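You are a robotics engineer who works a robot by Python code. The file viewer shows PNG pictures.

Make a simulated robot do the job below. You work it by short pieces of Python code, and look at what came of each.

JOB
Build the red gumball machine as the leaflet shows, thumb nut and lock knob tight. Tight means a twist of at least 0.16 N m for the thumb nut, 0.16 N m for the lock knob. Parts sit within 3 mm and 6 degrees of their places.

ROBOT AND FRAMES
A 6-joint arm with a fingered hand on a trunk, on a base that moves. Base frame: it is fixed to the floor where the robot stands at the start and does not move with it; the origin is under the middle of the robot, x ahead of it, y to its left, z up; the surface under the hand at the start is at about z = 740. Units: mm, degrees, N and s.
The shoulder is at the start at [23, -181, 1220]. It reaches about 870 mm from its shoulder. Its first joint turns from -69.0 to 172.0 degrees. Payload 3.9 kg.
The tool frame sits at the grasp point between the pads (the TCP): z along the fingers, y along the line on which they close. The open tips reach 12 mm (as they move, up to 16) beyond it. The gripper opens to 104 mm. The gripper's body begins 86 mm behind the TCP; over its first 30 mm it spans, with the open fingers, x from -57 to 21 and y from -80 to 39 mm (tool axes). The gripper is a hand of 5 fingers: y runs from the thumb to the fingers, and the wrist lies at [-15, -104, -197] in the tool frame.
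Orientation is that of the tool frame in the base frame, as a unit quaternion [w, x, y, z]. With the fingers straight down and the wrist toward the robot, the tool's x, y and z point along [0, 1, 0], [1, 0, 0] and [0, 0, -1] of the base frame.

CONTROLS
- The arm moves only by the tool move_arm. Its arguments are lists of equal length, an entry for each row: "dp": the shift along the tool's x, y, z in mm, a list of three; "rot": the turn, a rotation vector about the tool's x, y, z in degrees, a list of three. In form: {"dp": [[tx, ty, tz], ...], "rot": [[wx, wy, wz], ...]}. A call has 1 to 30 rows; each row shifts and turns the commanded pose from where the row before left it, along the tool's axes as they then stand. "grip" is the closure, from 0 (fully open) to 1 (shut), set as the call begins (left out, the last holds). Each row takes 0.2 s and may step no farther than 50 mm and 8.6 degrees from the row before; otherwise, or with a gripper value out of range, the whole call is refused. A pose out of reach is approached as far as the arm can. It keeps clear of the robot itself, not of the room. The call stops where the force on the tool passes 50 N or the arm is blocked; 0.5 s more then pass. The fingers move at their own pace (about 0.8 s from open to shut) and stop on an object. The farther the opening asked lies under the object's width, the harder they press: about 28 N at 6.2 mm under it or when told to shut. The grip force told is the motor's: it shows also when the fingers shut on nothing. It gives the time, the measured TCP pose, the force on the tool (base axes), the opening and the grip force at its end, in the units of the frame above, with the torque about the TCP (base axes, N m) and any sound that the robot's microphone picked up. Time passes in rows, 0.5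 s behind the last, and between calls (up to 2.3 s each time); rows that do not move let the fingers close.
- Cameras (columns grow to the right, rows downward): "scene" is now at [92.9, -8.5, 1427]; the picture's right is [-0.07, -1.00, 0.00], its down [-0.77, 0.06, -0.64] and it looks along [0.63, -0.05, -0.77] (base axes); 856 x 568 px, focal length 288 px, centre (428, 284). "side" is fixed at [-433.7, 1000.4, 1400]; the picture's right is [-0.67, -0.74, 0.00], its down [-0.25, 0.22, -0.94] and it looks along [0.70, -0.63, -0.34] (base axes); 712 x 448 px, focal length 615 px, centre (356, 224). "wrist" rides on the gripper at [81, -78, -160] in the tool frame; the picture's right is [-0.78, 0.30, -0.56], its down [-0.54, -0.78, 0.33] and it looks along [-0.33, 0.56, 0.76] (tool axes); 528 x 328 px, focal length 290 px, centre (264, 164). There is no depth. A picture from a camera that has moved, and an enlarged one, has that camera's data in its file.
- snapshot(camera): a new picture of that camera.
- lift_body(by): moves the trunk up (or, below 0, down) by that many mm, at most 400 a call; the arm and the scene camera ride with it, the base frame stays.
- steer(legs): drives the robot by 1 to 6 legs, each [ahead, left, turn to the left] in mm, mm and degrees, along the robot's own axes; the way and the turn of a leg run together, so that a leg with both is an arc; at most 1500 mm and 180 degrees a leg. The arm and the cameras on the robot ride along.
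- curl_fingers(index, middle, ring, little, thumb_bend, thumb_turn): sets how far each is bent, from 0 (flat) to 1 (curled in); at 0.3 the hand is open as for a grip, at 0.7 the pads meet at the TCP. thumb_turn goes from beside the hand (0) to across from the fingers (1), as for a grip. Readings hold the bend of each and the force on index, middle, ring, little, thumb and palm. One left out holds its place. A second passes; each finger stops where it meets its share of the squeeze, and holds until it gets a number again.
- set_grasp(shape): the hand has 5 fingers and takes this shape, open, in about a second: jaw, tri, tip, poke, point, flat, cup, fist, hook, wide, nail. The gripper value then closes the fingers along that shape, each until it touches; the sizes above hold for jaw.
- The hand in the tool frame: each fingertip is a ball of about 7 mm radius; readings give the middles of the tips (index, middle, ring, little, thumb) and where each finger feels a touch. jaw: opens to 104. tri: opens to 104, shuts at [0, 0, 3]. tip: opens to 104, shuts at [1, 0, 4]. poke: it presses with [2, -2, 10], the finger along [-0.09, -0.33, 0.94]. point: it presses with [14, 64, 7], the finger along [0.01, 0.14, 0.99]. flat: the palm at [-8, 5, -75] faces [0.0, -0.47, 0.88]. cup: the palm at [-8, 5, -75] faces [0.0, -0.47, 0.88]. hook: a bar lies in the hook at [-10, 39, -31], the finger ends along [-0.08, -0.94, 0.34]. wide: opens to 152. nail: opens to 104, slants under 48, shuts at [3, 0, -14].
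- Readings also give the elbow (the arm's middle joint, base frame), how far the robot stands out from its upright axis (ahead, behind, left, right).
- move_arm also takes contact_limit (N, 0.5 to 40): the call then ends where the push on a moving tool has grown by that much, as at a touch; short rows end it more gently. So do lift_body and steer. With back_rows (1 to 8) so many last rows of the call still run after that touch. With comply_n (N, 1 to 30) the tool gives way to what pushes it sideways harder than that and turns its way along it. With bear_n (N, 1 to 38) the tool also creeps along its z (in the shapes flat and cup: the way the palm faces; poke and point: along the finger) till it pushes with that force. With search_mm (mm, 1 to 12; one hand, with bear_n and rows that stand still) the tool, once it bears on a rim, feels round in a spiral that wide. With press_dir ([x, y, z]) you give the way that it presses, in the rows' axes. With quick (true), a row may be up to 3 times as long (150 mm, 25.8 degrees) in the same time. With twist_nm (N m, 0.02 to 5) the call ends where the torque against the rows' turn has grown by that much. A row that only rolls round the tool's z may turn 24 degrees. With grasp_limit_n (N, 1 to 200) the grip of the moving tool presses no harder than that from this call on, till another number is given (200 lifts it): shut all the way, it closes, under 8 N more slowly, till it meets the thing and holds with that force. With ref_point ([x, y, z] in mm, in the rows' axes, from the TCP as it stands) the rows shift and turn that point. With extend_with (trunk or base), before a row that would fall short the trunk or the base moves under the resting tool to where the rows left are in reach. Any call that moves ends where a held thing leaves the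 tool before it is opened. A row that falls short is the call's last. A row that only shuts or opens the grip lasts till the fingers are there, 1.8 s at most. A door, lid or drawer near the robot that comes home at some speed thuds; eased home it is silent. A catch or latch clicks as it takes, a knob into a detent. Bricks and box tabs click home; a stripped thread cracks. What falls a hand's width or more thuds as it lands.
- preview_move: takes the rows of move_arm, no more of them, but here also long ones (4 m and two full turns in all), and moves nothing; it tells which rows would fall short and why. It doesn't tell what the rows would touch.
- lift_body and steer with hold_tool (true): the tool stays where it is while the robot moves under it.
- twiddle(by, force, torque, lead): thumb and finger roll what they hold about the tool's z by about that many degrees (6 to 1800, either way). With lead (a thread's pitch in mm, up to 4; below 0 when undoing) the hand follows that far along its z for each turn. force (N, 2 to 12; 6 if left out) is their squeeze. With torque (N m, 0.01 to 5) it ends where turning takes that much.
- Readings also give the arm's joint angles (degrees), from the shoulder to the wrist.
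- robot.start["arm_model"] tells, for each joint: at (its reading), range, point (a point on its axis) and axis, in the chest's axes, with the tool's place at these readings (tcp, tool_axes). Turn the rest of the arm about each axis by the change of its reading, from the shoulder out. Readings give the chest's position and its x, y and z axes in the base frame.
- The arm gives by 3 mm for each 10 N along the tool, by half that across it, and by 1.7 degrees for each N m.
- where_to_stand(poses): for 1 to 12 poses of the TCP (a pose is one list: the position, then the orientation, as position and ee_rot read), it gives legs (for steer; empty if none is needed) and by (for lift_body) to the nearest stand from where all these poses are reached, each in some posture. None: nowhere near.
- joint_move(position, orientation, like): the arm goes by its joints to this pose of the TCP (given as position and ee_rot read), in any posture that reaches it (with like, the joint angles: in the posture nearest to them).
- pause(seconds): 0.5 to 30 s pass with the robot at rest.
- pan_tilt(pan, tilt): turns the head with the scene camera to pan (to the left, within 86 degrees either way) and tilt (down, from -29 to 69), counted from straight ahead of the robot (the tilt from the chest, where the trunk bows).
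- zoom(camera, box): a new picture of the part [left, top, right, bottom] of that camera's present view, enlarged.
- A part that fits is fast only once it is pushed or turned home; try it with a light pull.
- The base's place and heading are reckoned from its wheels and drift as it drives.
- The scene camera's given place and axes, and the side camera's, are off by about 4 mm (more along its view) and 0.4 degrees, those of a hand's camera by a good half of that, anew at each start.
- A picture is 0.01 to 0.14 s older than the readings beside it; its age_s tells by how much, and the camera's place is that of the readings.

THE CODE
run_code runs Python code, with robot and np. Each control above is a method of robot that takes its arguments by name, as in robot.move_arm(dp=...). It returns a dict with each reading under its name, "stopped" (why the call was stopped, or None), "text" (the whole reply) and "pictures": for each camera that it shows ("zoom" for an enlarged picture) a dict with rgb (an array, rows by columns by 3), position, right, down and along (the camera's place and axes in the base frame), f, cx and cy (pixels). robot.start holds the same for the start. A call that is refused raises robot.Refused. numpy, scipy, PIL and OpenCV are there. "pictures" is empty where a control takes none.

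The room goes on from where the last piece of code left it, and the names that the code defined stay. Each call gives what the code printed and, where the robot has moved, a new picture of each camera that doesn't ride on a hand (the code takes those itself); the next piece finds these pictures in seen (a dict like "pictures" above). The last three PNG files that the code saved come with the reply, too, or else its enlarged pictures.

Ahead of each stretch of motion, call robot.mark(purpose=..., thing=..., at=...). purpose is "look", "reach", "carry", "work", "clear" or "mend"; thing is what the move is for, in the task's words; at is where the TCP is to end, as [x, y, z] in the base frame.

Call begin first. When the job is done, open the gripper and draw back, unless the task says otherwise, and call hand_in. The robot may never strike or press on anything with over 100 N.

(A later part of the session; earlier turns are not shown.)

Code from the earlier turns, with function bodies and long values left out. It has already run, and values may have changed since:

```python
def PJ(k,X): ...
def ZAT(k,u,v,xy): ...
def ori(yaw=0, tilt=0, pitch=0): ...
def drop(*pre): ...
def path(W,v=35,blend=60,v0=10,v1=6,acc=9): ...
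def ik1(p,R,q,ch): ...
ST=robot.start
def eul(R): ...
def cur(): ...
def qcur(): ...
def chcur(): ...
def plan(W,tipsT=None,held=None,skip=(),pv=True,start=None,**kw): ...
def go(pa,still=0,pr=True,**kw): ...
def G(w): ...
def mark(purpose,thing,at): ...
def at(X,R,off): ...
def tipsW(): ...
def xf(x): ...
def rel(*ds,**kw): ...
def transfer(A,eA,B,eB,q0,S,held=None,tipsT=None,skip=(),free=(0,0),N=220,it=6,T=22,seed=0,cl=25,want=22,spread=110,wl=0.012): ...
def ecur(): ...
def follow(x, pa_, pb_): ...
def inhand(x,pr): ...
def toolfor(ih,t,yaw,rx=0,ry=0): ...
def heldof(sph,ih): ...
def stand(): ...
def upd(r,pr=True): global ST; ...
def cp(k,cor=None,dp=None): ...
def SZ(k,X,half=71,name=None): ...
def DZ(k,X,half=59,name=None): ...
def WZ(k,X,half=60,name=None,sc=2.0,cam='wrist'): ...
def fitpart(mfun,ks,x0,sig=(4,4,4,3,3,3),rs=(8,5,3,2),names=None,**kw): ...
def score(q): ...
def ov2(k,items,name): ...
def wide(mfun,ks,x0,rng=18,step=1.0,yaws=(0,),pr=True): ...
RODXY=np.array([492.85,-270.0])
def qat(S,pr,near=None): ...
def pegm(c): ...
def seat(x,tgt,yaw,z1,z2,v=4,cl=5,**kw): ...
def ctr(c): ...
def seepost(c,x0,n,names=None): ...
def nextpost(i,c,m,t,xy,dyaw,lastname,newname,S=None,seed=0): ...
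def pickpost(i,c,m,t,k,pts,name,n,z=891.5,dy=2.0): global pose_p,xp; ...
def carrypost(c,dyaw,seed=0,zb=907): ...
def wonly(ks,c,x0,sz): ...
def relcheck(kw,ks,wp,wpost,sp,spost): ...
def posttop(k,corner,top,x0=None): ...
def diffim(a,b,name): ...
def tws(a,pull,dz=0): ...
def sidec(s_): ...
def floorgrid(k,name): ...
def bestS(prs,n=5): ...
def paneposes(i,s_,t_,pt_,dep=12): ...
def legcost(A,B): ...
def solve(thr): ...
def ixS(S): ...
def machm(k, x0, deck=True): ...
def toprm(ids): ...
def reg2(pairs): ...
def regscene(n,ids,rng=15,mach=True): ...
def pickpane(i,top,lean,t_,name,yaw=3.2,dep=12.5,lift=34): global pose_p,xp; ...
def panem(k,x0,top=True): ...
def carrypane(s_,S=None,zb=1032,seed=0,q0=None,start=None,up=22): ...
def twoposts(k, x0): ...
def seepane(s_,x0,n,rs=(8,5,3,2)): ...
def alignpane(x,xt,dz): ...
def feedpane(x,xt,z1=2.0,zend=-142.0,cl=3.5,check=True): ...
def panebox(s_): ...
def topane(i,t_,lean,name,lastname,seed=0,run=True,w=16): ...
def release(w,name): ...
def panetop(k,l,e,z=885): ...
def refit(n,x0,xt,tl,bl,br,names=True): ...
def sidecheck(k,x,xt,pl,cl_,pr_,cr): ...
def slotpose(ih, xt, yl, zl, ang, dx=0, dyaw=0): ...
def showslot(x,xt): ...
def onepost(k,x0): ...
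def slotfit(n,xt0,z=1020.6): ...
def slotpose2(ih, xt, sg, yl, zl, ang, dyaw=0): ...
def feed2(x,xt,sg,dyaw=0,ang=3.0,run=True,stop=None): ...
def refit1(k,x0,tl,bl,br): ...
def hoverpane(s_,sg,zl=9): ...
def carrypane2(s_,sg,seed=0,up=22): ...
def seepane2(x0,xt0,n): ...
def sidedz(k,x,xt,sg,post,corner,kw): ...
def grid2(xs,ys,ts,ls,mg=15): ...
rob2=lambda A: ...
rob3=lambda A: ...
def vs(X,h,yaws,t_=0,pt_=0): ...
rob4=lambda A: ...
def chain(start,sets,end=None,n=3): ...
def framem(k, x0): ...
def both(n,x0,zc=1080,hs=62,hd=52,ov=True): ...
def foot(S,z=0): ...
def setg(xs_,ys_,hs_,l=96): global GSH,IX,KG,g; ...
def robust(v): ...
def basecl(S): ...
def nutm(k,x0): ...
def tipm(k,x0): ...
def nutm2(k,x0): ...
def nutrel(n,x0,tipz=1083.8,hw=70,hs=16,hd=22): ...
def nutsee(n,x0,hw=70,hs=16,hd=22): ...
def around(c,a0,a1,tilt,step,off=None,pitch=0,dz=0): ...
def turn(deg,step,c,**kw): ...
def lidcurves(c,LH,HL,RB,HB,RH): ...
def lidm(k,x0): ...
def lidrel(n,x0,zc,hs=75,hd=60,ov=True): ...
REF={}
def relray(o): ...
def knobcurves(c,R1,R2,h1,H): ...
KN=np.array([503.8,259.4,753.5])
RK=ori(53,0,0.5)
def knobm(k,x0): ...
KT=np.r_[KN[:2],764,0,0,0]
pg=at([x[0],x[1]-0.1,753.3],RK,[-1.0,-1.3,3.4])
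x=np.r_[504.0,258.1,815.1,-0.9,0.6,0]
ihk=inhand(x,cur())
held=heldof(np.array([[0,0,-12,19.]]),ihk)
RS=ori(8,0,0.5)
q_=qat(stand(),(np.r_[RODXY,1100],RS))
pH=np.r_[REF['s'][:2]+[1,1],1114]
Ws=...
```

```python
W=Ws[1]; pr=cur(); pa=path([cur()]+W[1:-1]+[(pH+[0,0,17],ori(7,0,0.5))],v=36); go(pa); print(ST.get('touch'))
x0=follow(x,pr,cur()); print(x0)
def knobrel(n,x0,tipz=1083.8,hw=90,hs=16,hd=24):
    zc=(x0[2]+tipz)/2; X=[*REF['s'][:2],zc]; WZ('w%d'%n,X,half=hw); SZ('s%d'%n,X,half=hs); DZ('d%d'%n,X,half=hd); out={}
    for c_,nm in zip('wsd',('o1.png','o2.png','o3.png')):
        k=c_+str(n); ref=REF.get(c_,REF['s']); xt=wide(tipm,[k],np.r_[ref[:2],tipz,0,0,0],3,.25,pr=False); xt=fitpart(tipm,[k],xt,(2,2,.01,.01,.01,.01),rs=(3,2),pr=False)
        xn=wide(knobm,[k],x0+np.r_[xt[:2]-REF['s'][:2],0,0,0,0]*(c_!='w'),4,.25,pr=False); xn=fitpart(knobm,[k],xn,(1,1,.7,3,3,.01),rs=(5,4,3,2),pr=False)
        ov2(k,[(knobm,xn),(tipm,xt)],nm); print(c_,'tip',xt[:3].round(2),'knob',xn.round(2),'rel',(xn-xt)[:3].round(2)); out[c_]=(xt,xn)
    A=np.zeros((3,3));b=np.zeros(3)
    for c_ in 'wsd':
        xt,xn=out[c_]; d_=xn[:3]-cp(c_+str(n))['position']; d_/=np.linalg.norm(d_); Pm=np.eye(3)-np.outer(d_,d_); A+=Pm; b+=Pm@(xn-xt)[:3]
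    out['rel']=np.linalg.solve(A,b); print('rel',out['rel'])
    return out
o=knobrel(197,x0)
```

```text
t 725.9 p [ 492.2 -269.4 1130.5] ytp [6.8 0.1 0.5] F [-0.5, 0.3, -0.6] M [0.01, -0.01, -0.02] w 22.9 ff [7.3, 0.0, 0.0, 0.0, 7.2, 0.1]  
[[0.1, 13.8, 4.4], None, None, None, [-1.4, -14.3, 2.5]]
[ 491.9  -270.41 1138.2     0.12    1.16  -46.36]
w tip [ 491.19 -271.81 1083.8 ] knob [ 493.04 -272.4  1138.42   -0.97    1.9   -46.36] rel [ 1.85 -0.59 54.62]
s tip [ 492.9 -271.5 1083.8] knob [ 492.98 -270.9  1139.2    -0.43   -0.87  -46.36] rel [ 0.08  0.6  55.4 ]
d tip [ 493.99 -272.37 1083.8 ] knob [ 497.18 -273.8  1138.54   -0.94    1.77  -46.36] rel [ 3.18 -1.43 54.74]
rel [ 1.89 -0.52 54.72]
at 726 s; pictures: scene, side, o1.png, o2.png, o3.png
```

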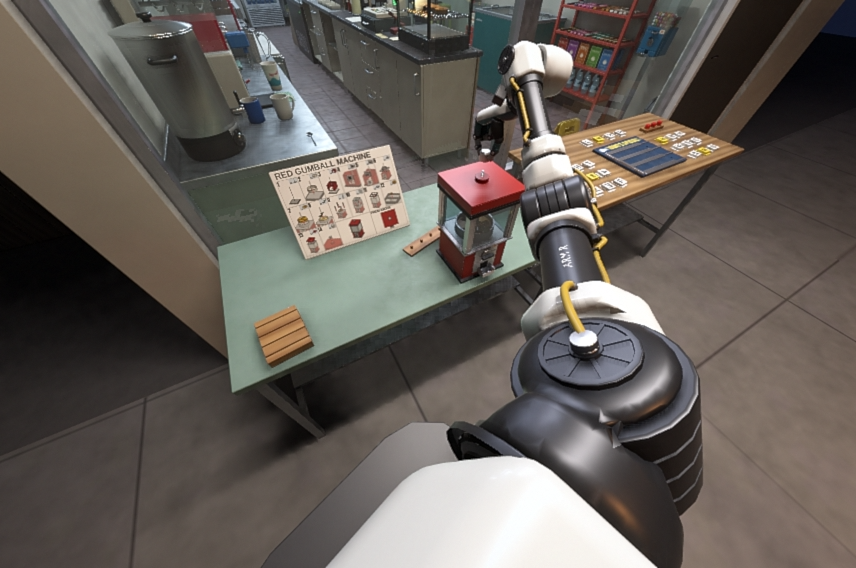

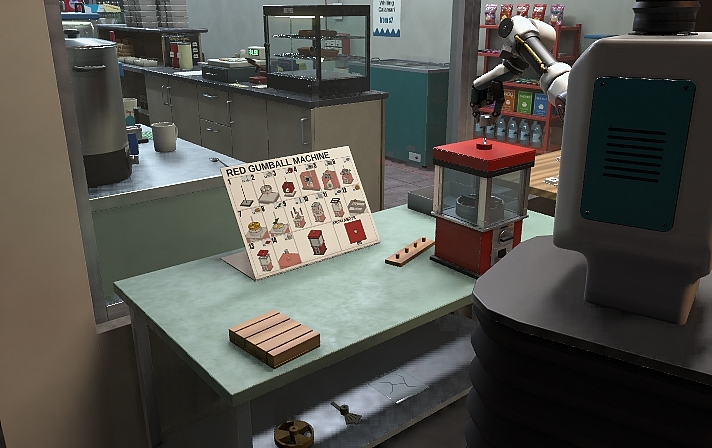

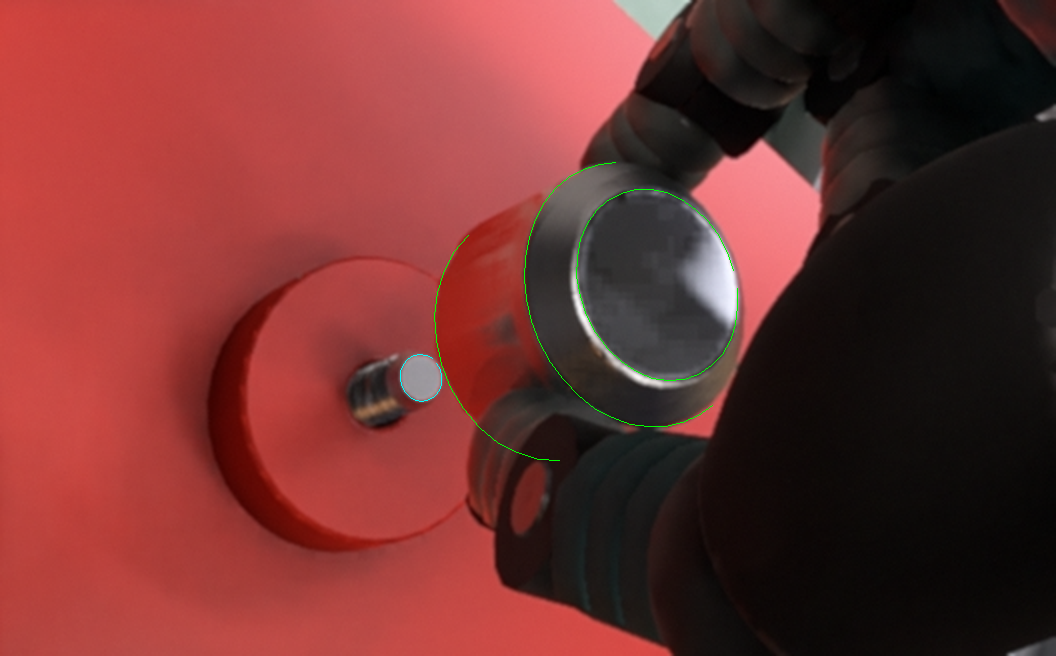

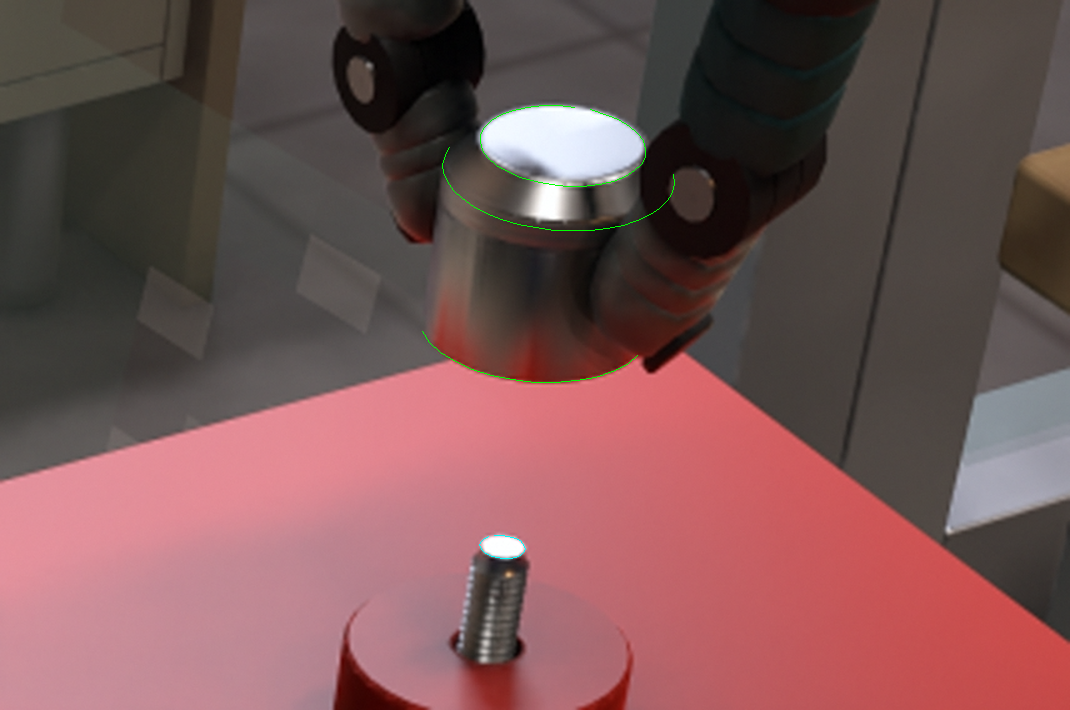

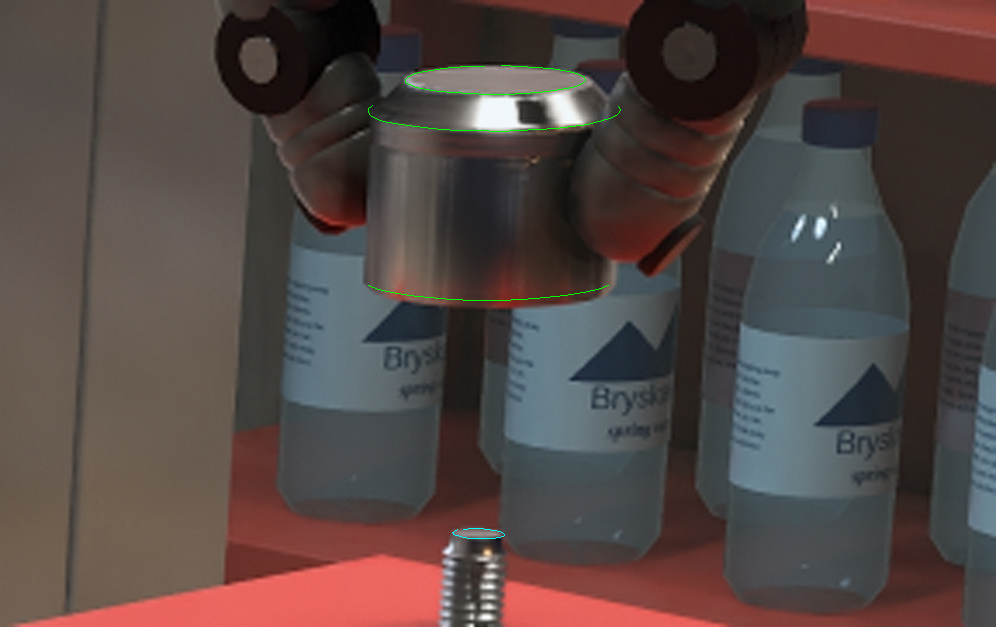

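```python
xt=o['w'][0]; x=np.r_[xt[:2]+o['rel'][:2],1083.8+o['rel'][2],-0.75,1.4,-46.36]; print(xf(x)[1][:,2])
ihk=inhand(x,cur()); p1,R1=toolfor(ihk,[*xt[:2],1114],-46.36); p2,_=toolfor(ihk,[*xt[:2],1093],-46.36); print(p1-cur()[0],eul(R1))
pr=cur(); r=go(path([pr,(p1,R1,3),(p2,R1)],v=4.5,v0=5,v1=1.5,acc=0.5),contact_limit=2.5)
x0=follow(x,pr,cur()); print(x0,ST.get('touch'))
KOF={c_:np.r_[o[c_][0][:2]-xt[:2],0,0,0,0] for c_ in 'wsd'}
def knobsee(n,x0,hw=90,hs=16,hd=24):
    X=np.r_[REF['s'][:2],x0[2]-14]; WZ('w%d'%n,X,half=hw); SZ('s%d'%n,X,half=hs); DZ('d%d'%n,X,half=hd); out={}
    for c_,nm in zip('wsd',('o1.png','o2.png','o3.png')):
        k=c_+str(n); xn=wide(knobm,[k],x0+KOF[c_],4,.25,pr=False); xn=fitpart(knobm,[k],xn,(.5,.5,1.5,3,3,.01),rs=(4,3,2),pr=False)
        ov2(k,[(knobm,xn)],nm); out[c_]=xn-KOF[c_]; z,e=ZAT(k,*PJ(k,xn[:3])[0],xt[:2]+KOF[c_][:2]); print(c_,out[c_].round(2),'top on the rod %.2f (off %.2f)'%(z,e))
    return out
o2=knobsee(198,np.r_[x0[:3],0,0,0])
```

```text
[0.02 0.01 1.  ]
[ -1.7    0.63 -24.5 ] [6.81 0.72 1.97]
t 728.9 p [ 491.6 -269.4 1090.8] ytp [6.9 0.8 2.1] F [-0.5, -1.6, 0.1] M [-0.02, 0.04, 0.02] w 22.2 ff [7.2, 0.1, 0.1, 0.0, 7.5, 0.0] STOP:stopped in row 12: the force on the tool changed by as much as was asked; the commanded pose now lies on the r 
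[ 492.28 -272.48 1098.79    0.1    -0.08  -46.27] [[-0.1, 13.1, 4.7], None, None, None, [-0.9, -13.3, 2.2]]
w [ 491.14 -271.69 1099.76   -1.14    0.44   -0.  ] top on the rod 1099.61 (off 0.07)
s [ 490.97 -271.98 1098.96   -0.42   -2.13   -0.  ] top on the rod 1098.94 (off 0.27)
d [ 493.43 -274.   1098.87   -1.02   -0.83    0.  ] top on the rod 1099.46 (off 0.52)
at 729 s; pictures: scene, side, o1.png, o2.png, o3.png
```

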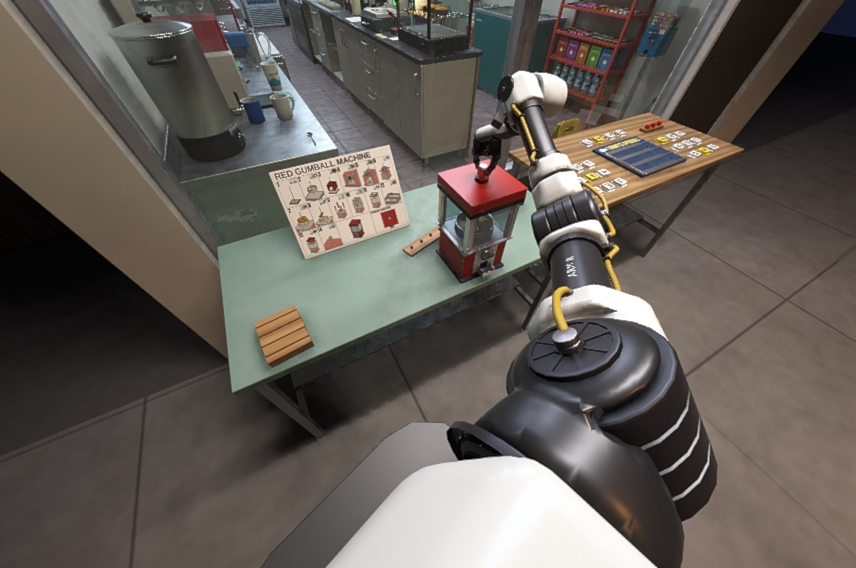

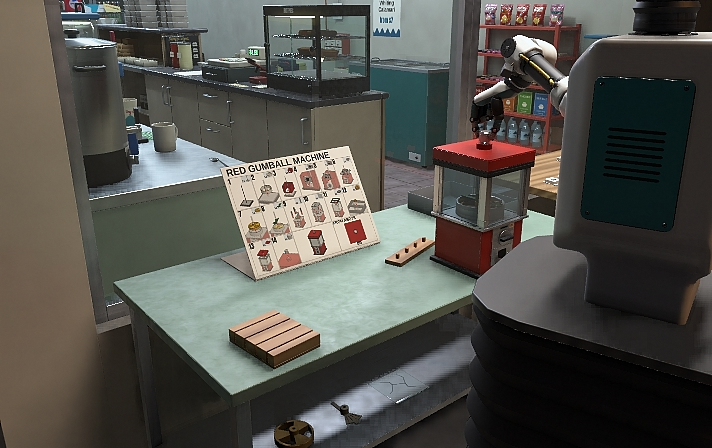

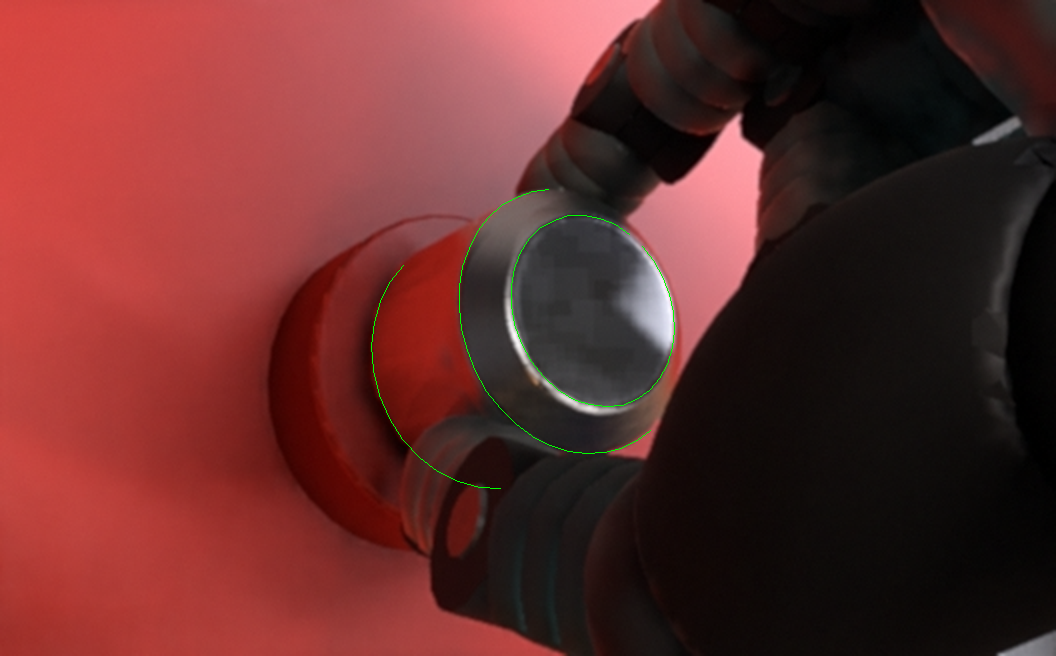

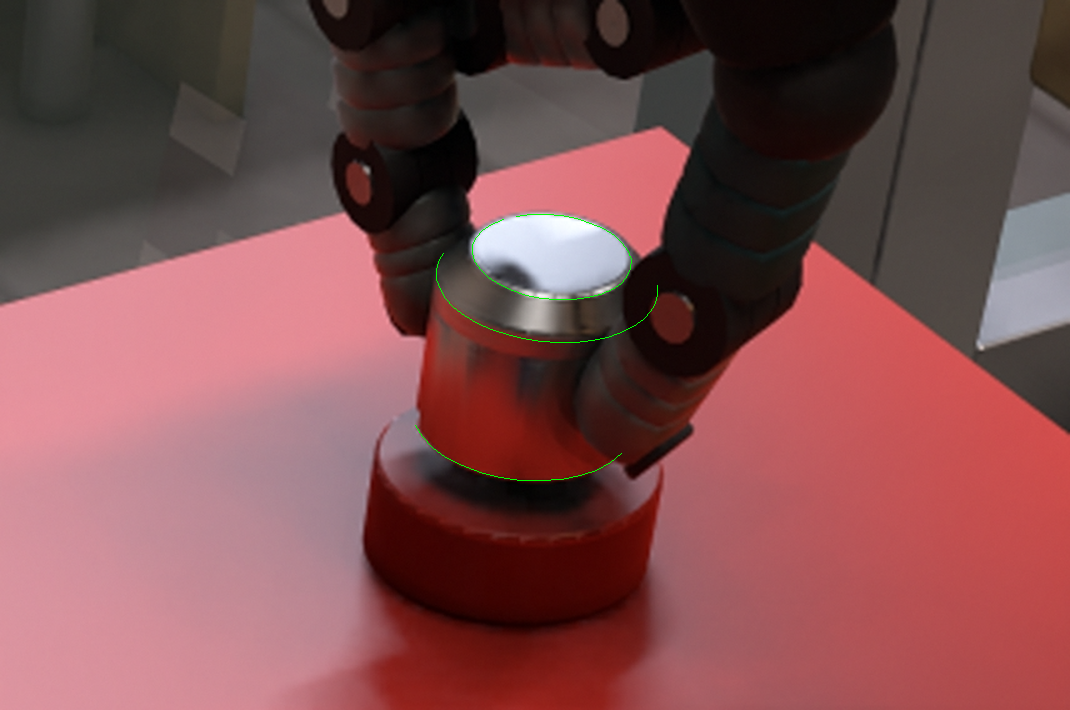

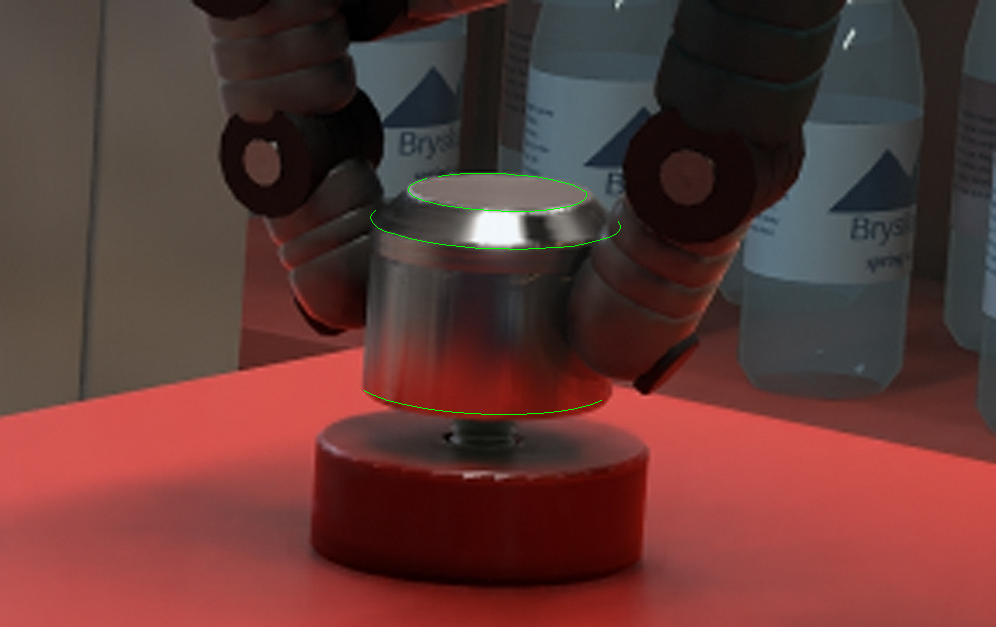

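```python
mark('work','lock knob',cur()[0]-[0,0,5.4])
r=upd(robot.twiddle(by=720,force=7,torque=0.1,lead=1.5)); print(r['stopped'],r['text'][-160:])
o2=knobsee(199,np.r_[xt[:2],1096.4,0,0,0])
```

```text
t 766.8 p [ 491.1 -269.1 1086.8] ytp [6.9 0.8 2.1] F [-1.0, 0.2, -0.2] M [0.03, 0.03, -0.04] w 28.1 ff [0.1, 0.0, 0.0, 0.0, 0.0, 0.0]  {'fingers rolled': 720.0, 'strokes': 19}
None 8.8]
chest axes: [[0.9802, 0.1975, -0.0138], [-0.1975, 0.9803, 0.0023], [0.014, 0.0005, 0.9999]]
head pan, tilt: [-44.9, 50.0]
fingers rolled: 720.0
strokes: 19
w [ 492.55 -271.23 1098.17   -0.74    0.22    0.  ] top on the rod 1099.17 (off 1.27)
s [ 490.88 -271.35 1096.38   -0.29    0.36    0.  ] top on the rod 1096.10 (off 0.13)
d [ 491.03 -271.56 1096.27   -1.02   -1.14    0.  ] top on the rod 1096.22 (off 0.02)
at 767 s; pictures: scene, side, o1.png, o2.png, o3.png
```

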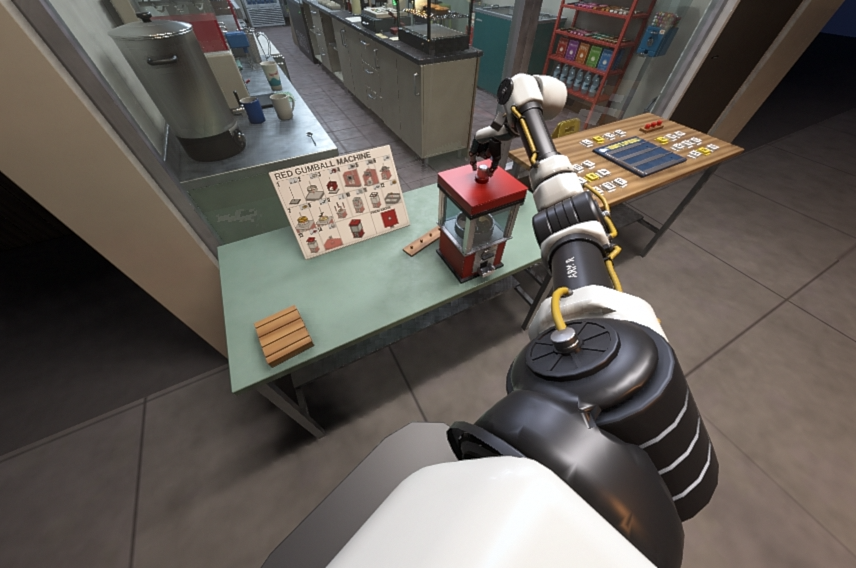

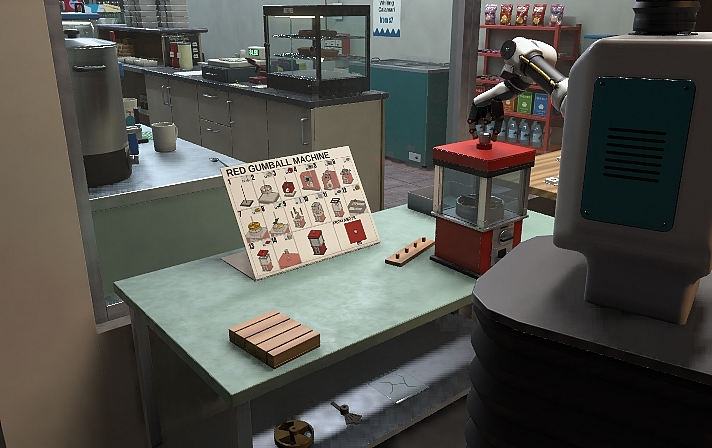

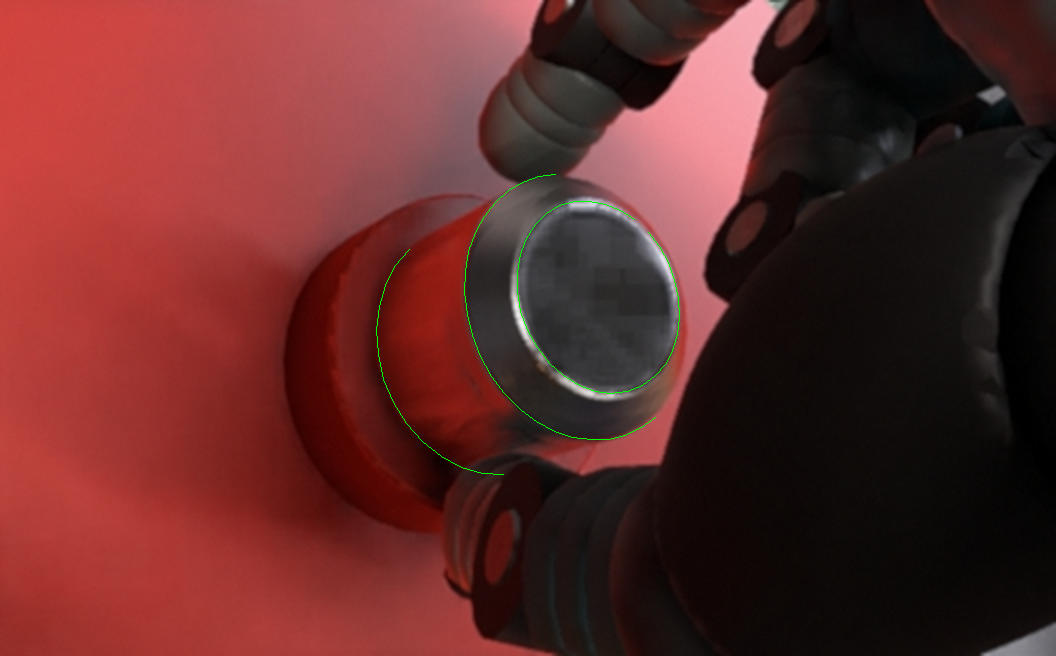

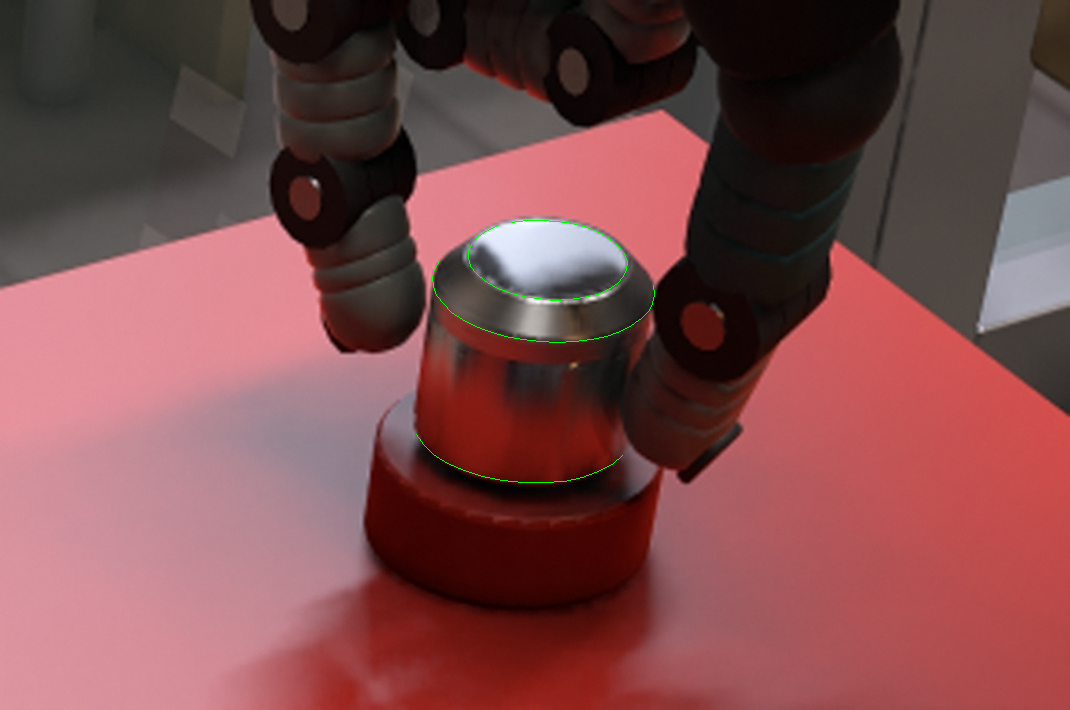

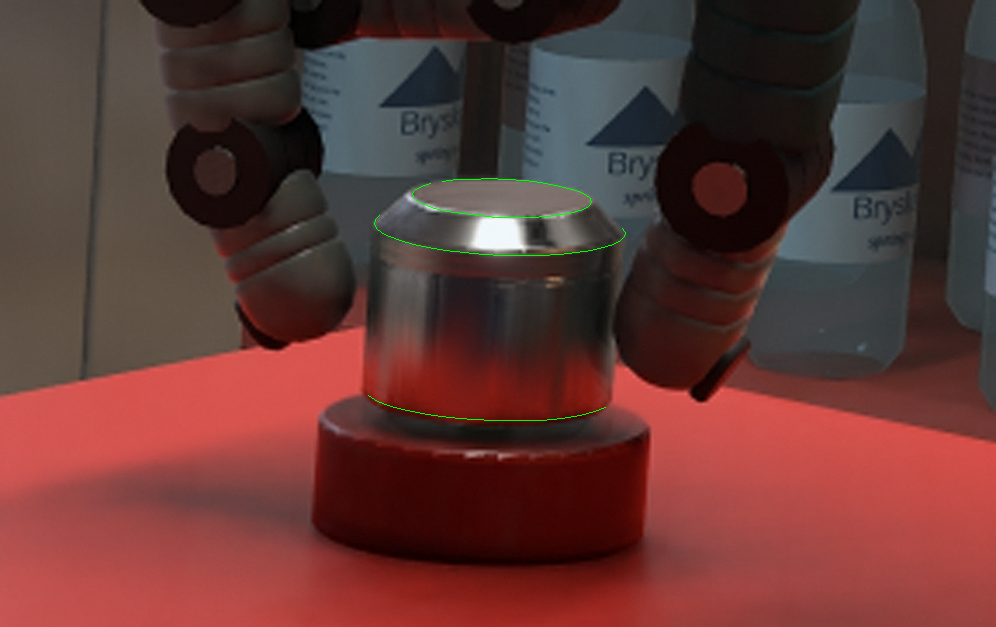

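```python
r=upd(robot.twiddle(by=720,force=8,torque=0.1,lead=1.2)); print(r['stopped'],r['text'][-260:])
o2=knobsee(200,np.r_[xt[:2],1094,0,0,0])
```

```text
t 789.6 p [ 492.3 -269.2 1085.8] ytp [6.9 0.8 2.1] F [-0.7, -0.4, -0.4] M [-0.01, 0.0, -0.01] w 30.7 ff [0.1, 0.1, 0.0, 0.0, 0.1, 0.1] STOP:the twist at the wrist rose to the torque asked for {'mean force': [-2.01, -0.32, -0.01], 'fingers rolled': 413.0, 'strokes': 10}
the twist at the wrist rose to the torque asked for .0]
chest position: [-139.8, 294.4, 1288.8]
chest axes: [[0.9802, 0.1975, -0.0138], [-0.1975, 0.9803, 0.0023], [0.014, 0.0005, 0.9999]]
head pan, tilt: [-44.9, 50.0]
fingers rolled: 413.0
strokes: 10
stopped: the twist at the wrist rose to the torque asked for
w [ 491.02 -270.82 1094.85   -0.67    0.3     0.  ] top on the rod 1093.91 (off 0.71)
s [ 491.99 -272.3  1093.82   -0.29    0.27    0.  ] top on the rod 1094.30 (off 0.19)
d [ 493.15 -274.39 1093.79   -0.93   -1.03    0.  ] top on the rod 1094.42 (off 0.06)
at 790 s; pictures: scene, side, o1.png, o2.png, o3.png
```

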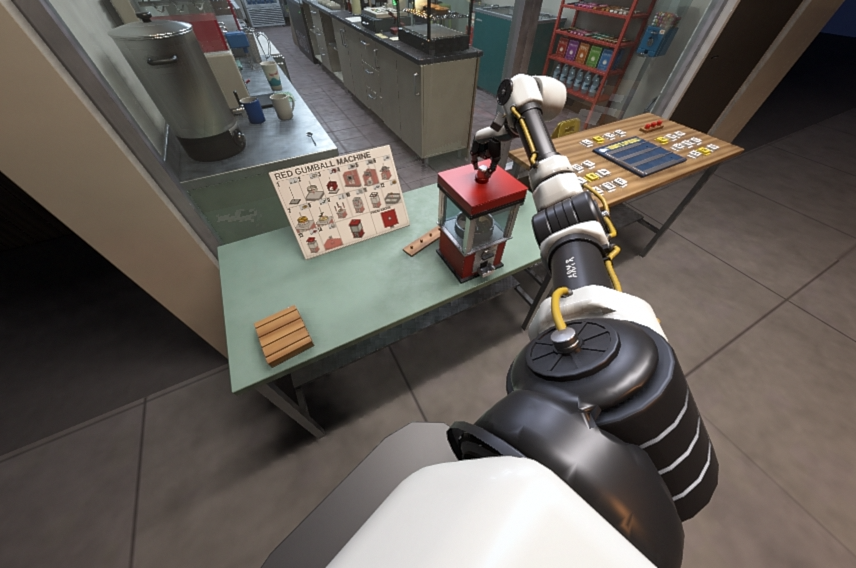

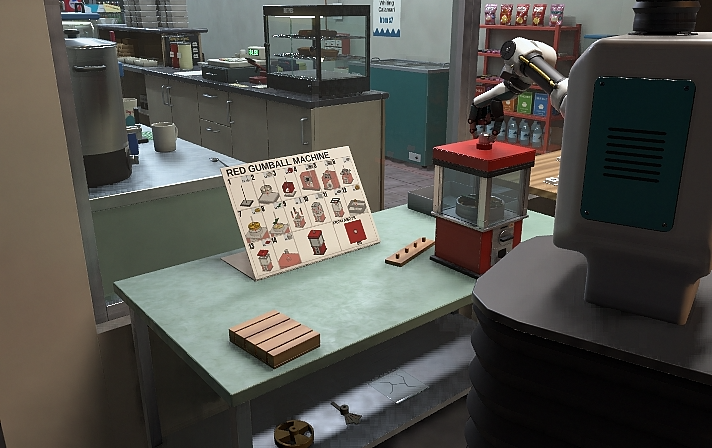

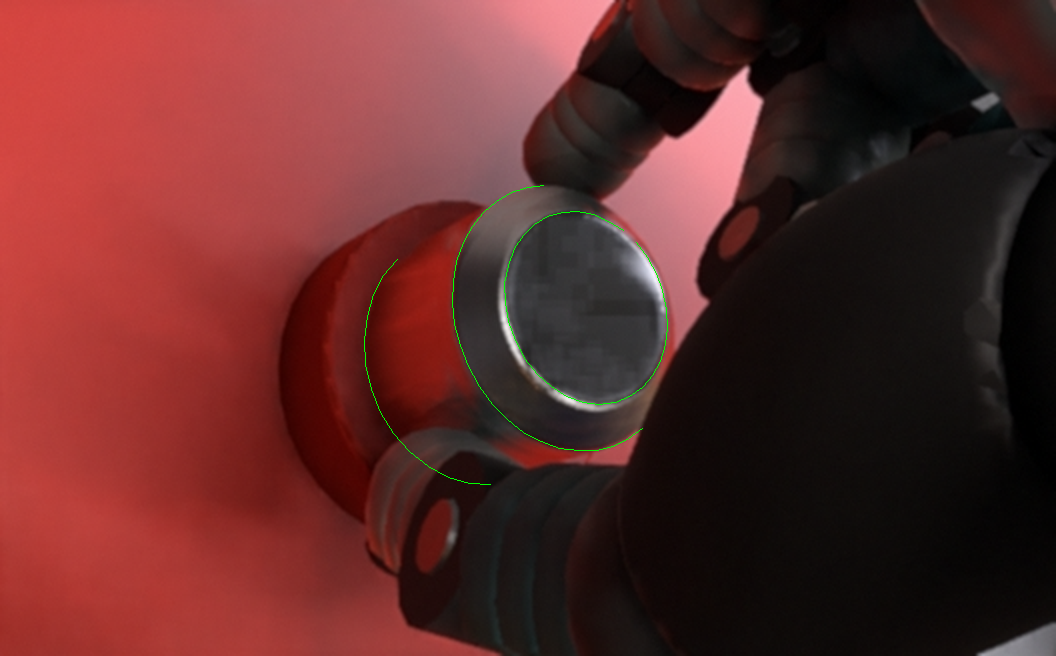

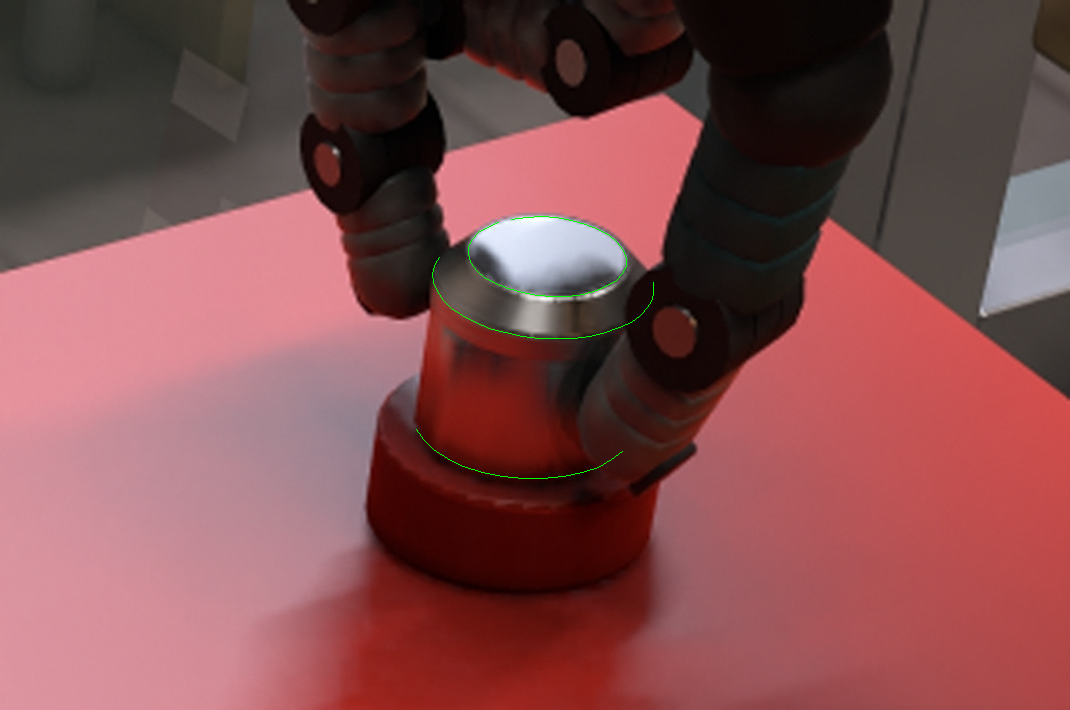

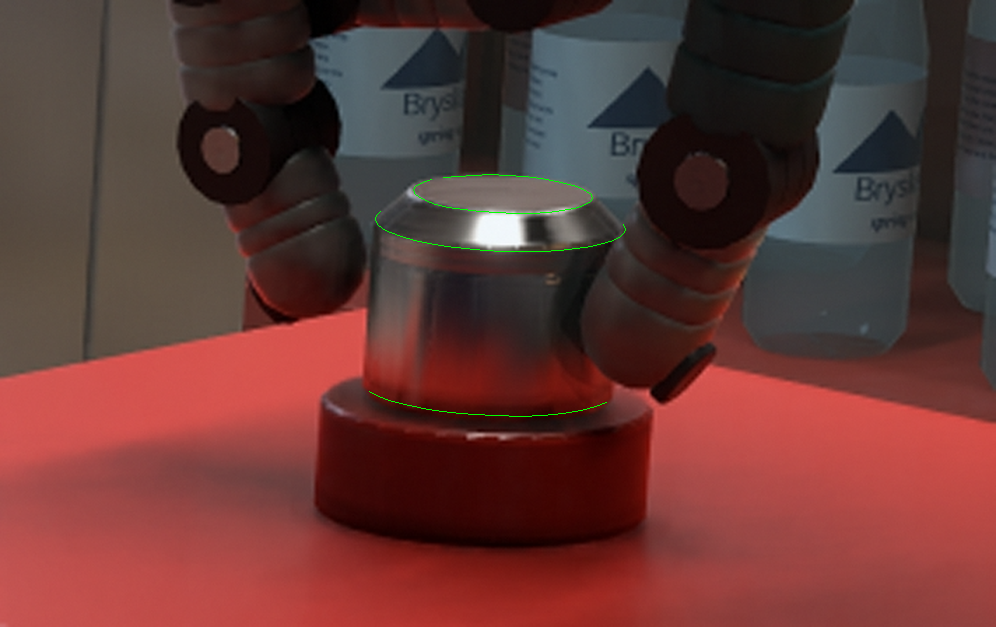

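```python
r=upd(robot.move_arm(dp=[[0,0,0]]*6,rot=[[0,0,0]]*6,grip=1.0,grasp_limit_n=22)); print(ST.get('touch'),np.round(ST['fingertips'],1).tolist())
M0=ST['moment'][2]
DZ('d201',[*REF['s'][:2],1080],half=22,name='b.png'); SZ('s201',[*REF['s'][:2],1080],half=14,name='c.png')
T_=np.array([ST['touch'][0],ST['touch'][4]],float); print((T_@cur()[1].T+cur()[0]).mean(0))
```

```text
t 791.9 p [ 490.1 -267.5 1085.5] ytp [7.1 1.1 1.8] F [-3.5, 4.9, 0.3] M [0.0, 0.01, 0.03] w 21.1 ff [19.7, 0.0, 0.0, 0.1, 18.3, 0.0]  {'mean force': [-2.62, 2.51, 0.03]}
[[3.7, 11.9, 2.5], None, None, None, [-0.3, -13.1, 2.3]] [[6.2, 15.4, 4.2], [-9.0, -2.9, -58.4], [-25.1, -4.9, -66.1], [-36.9, -4.9, -71.2], [1.6, -18.7, 1.9]]
[ 489.37 -265.88 1083.11]
at 792 s; pictures: scene, side, b.png, c.png
```

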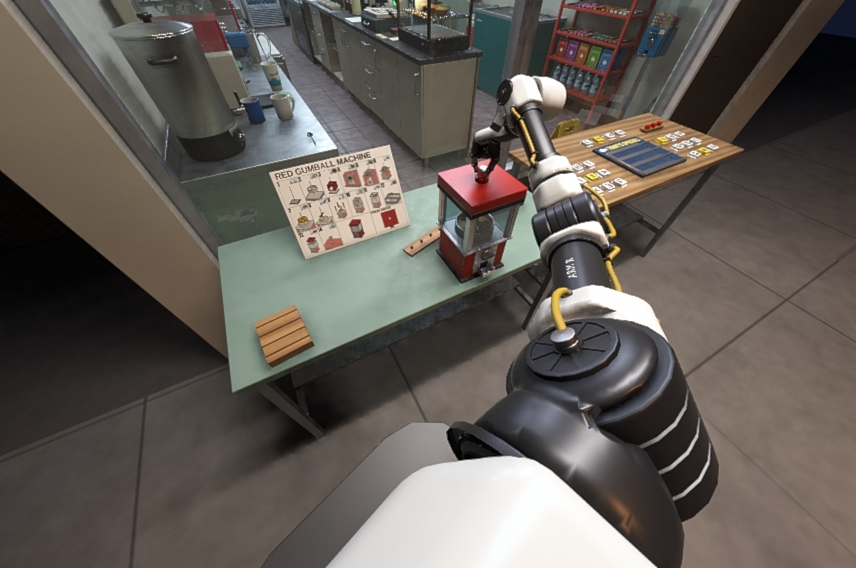

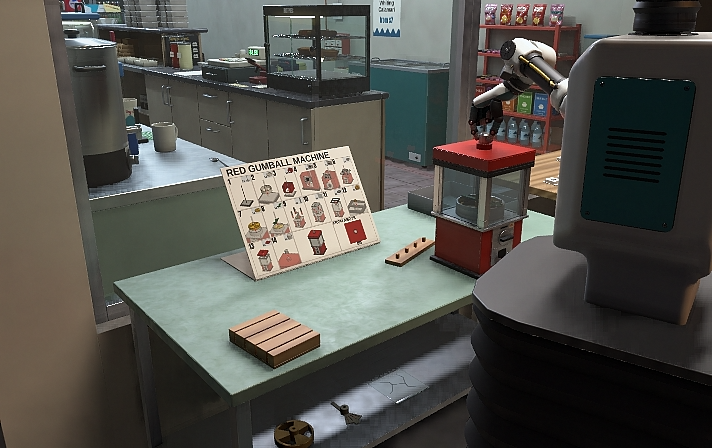

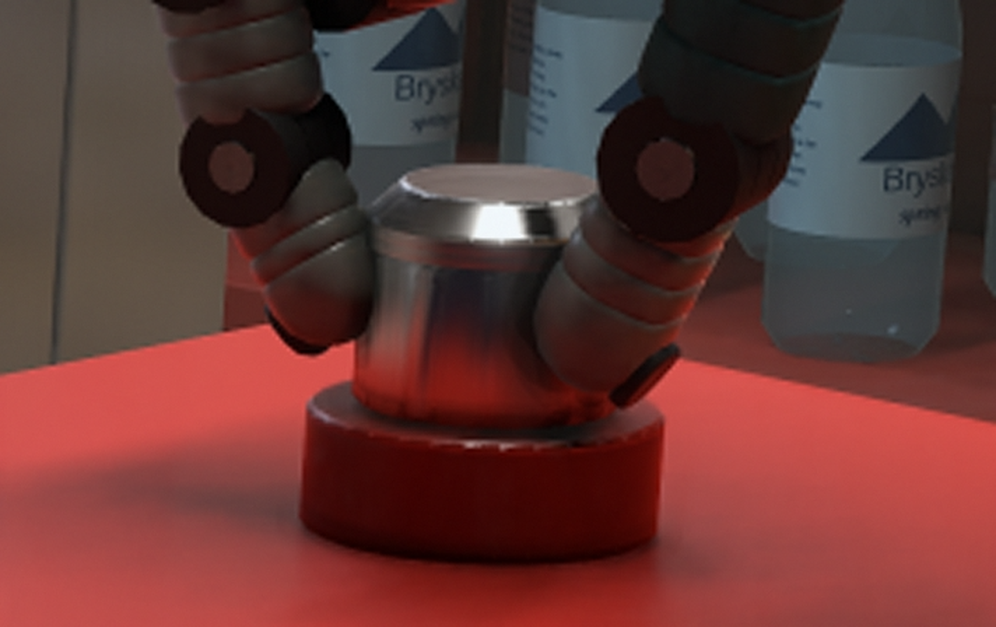

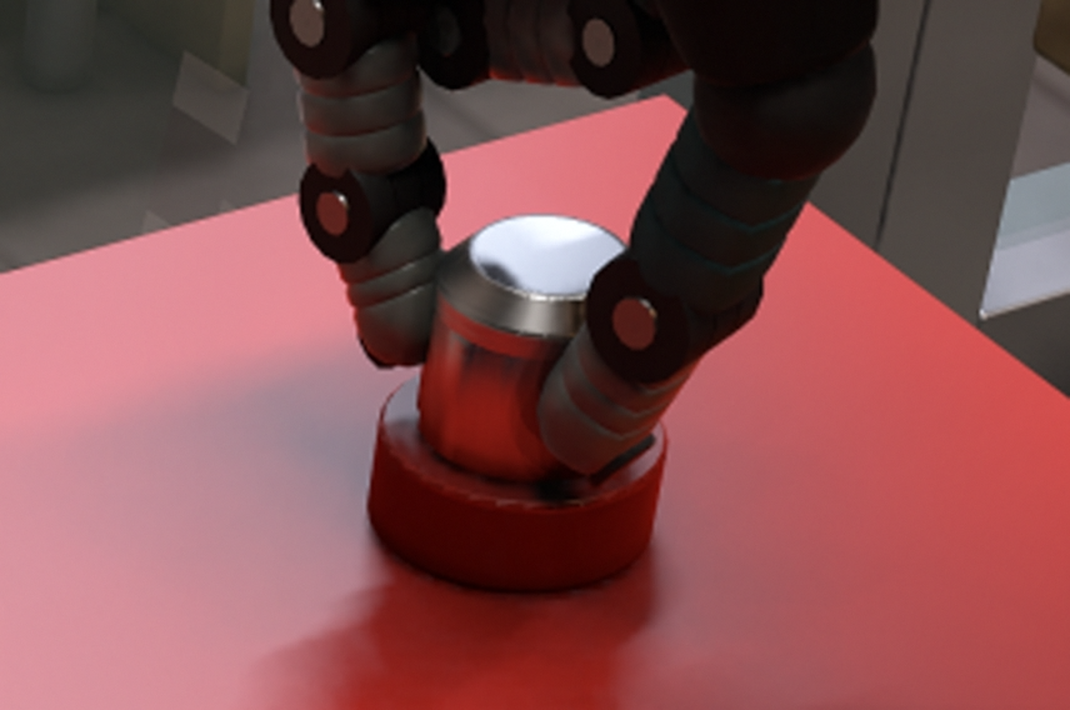

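```python
r=upd(robot.move_arm(dp=[[-1.0,-0.5,0],[0,0,0]],rot=[[0,0,0]]*2,grip=G(38))); print(np.round(ST['fingertips'],1).tolist())
WZ('w202',[*REF['s'][:2],1085],half=90); xk=fitpart(knobm,['w202'],np.r_[xt[:2],1094.4,0,0,0],(3,3,.3,.1,.1,.01),rs=(10,6,4,3,2),names={'w202':'o1.png'}); d_=inhand(xk-[0,0,12,0,0,0],cur())[0]; print(d_)
DZ('d202',[*REF['s'][:2],1080],half=24,name='b.png'); SZ('s202',[*REF['s'][:2],1080],half=14,name='c.png')
```

```text
t 792.8 p [ 490.7 -270.4 1085.6] ytp [6.9 0.9 2.1] F [0.0, 0.2, -0.1] M [0.0, -0.01, 0.01] w 41.7 ff [0.0, 0.1, 0.1, 0.0, 0.0, 0.0]  
[[1.9, 26.9, 3.4], [-9.0, -3.6, -53.5], [-25.5, -5.9, -62.3], [-36.5, -7.5, -67.1], [1.7, -29.0, 1.3]]
fit [ 491.48 -271.   1095.41   -1.08    0.03    0.  ] sd [0.18 0.13 0.31 0.28 0.11 0.01] n 68 inl 0.82
[-0.7   0.59  2.21]
at 793 s; pictures: scene, side, o1.png, b.png, c.png
```

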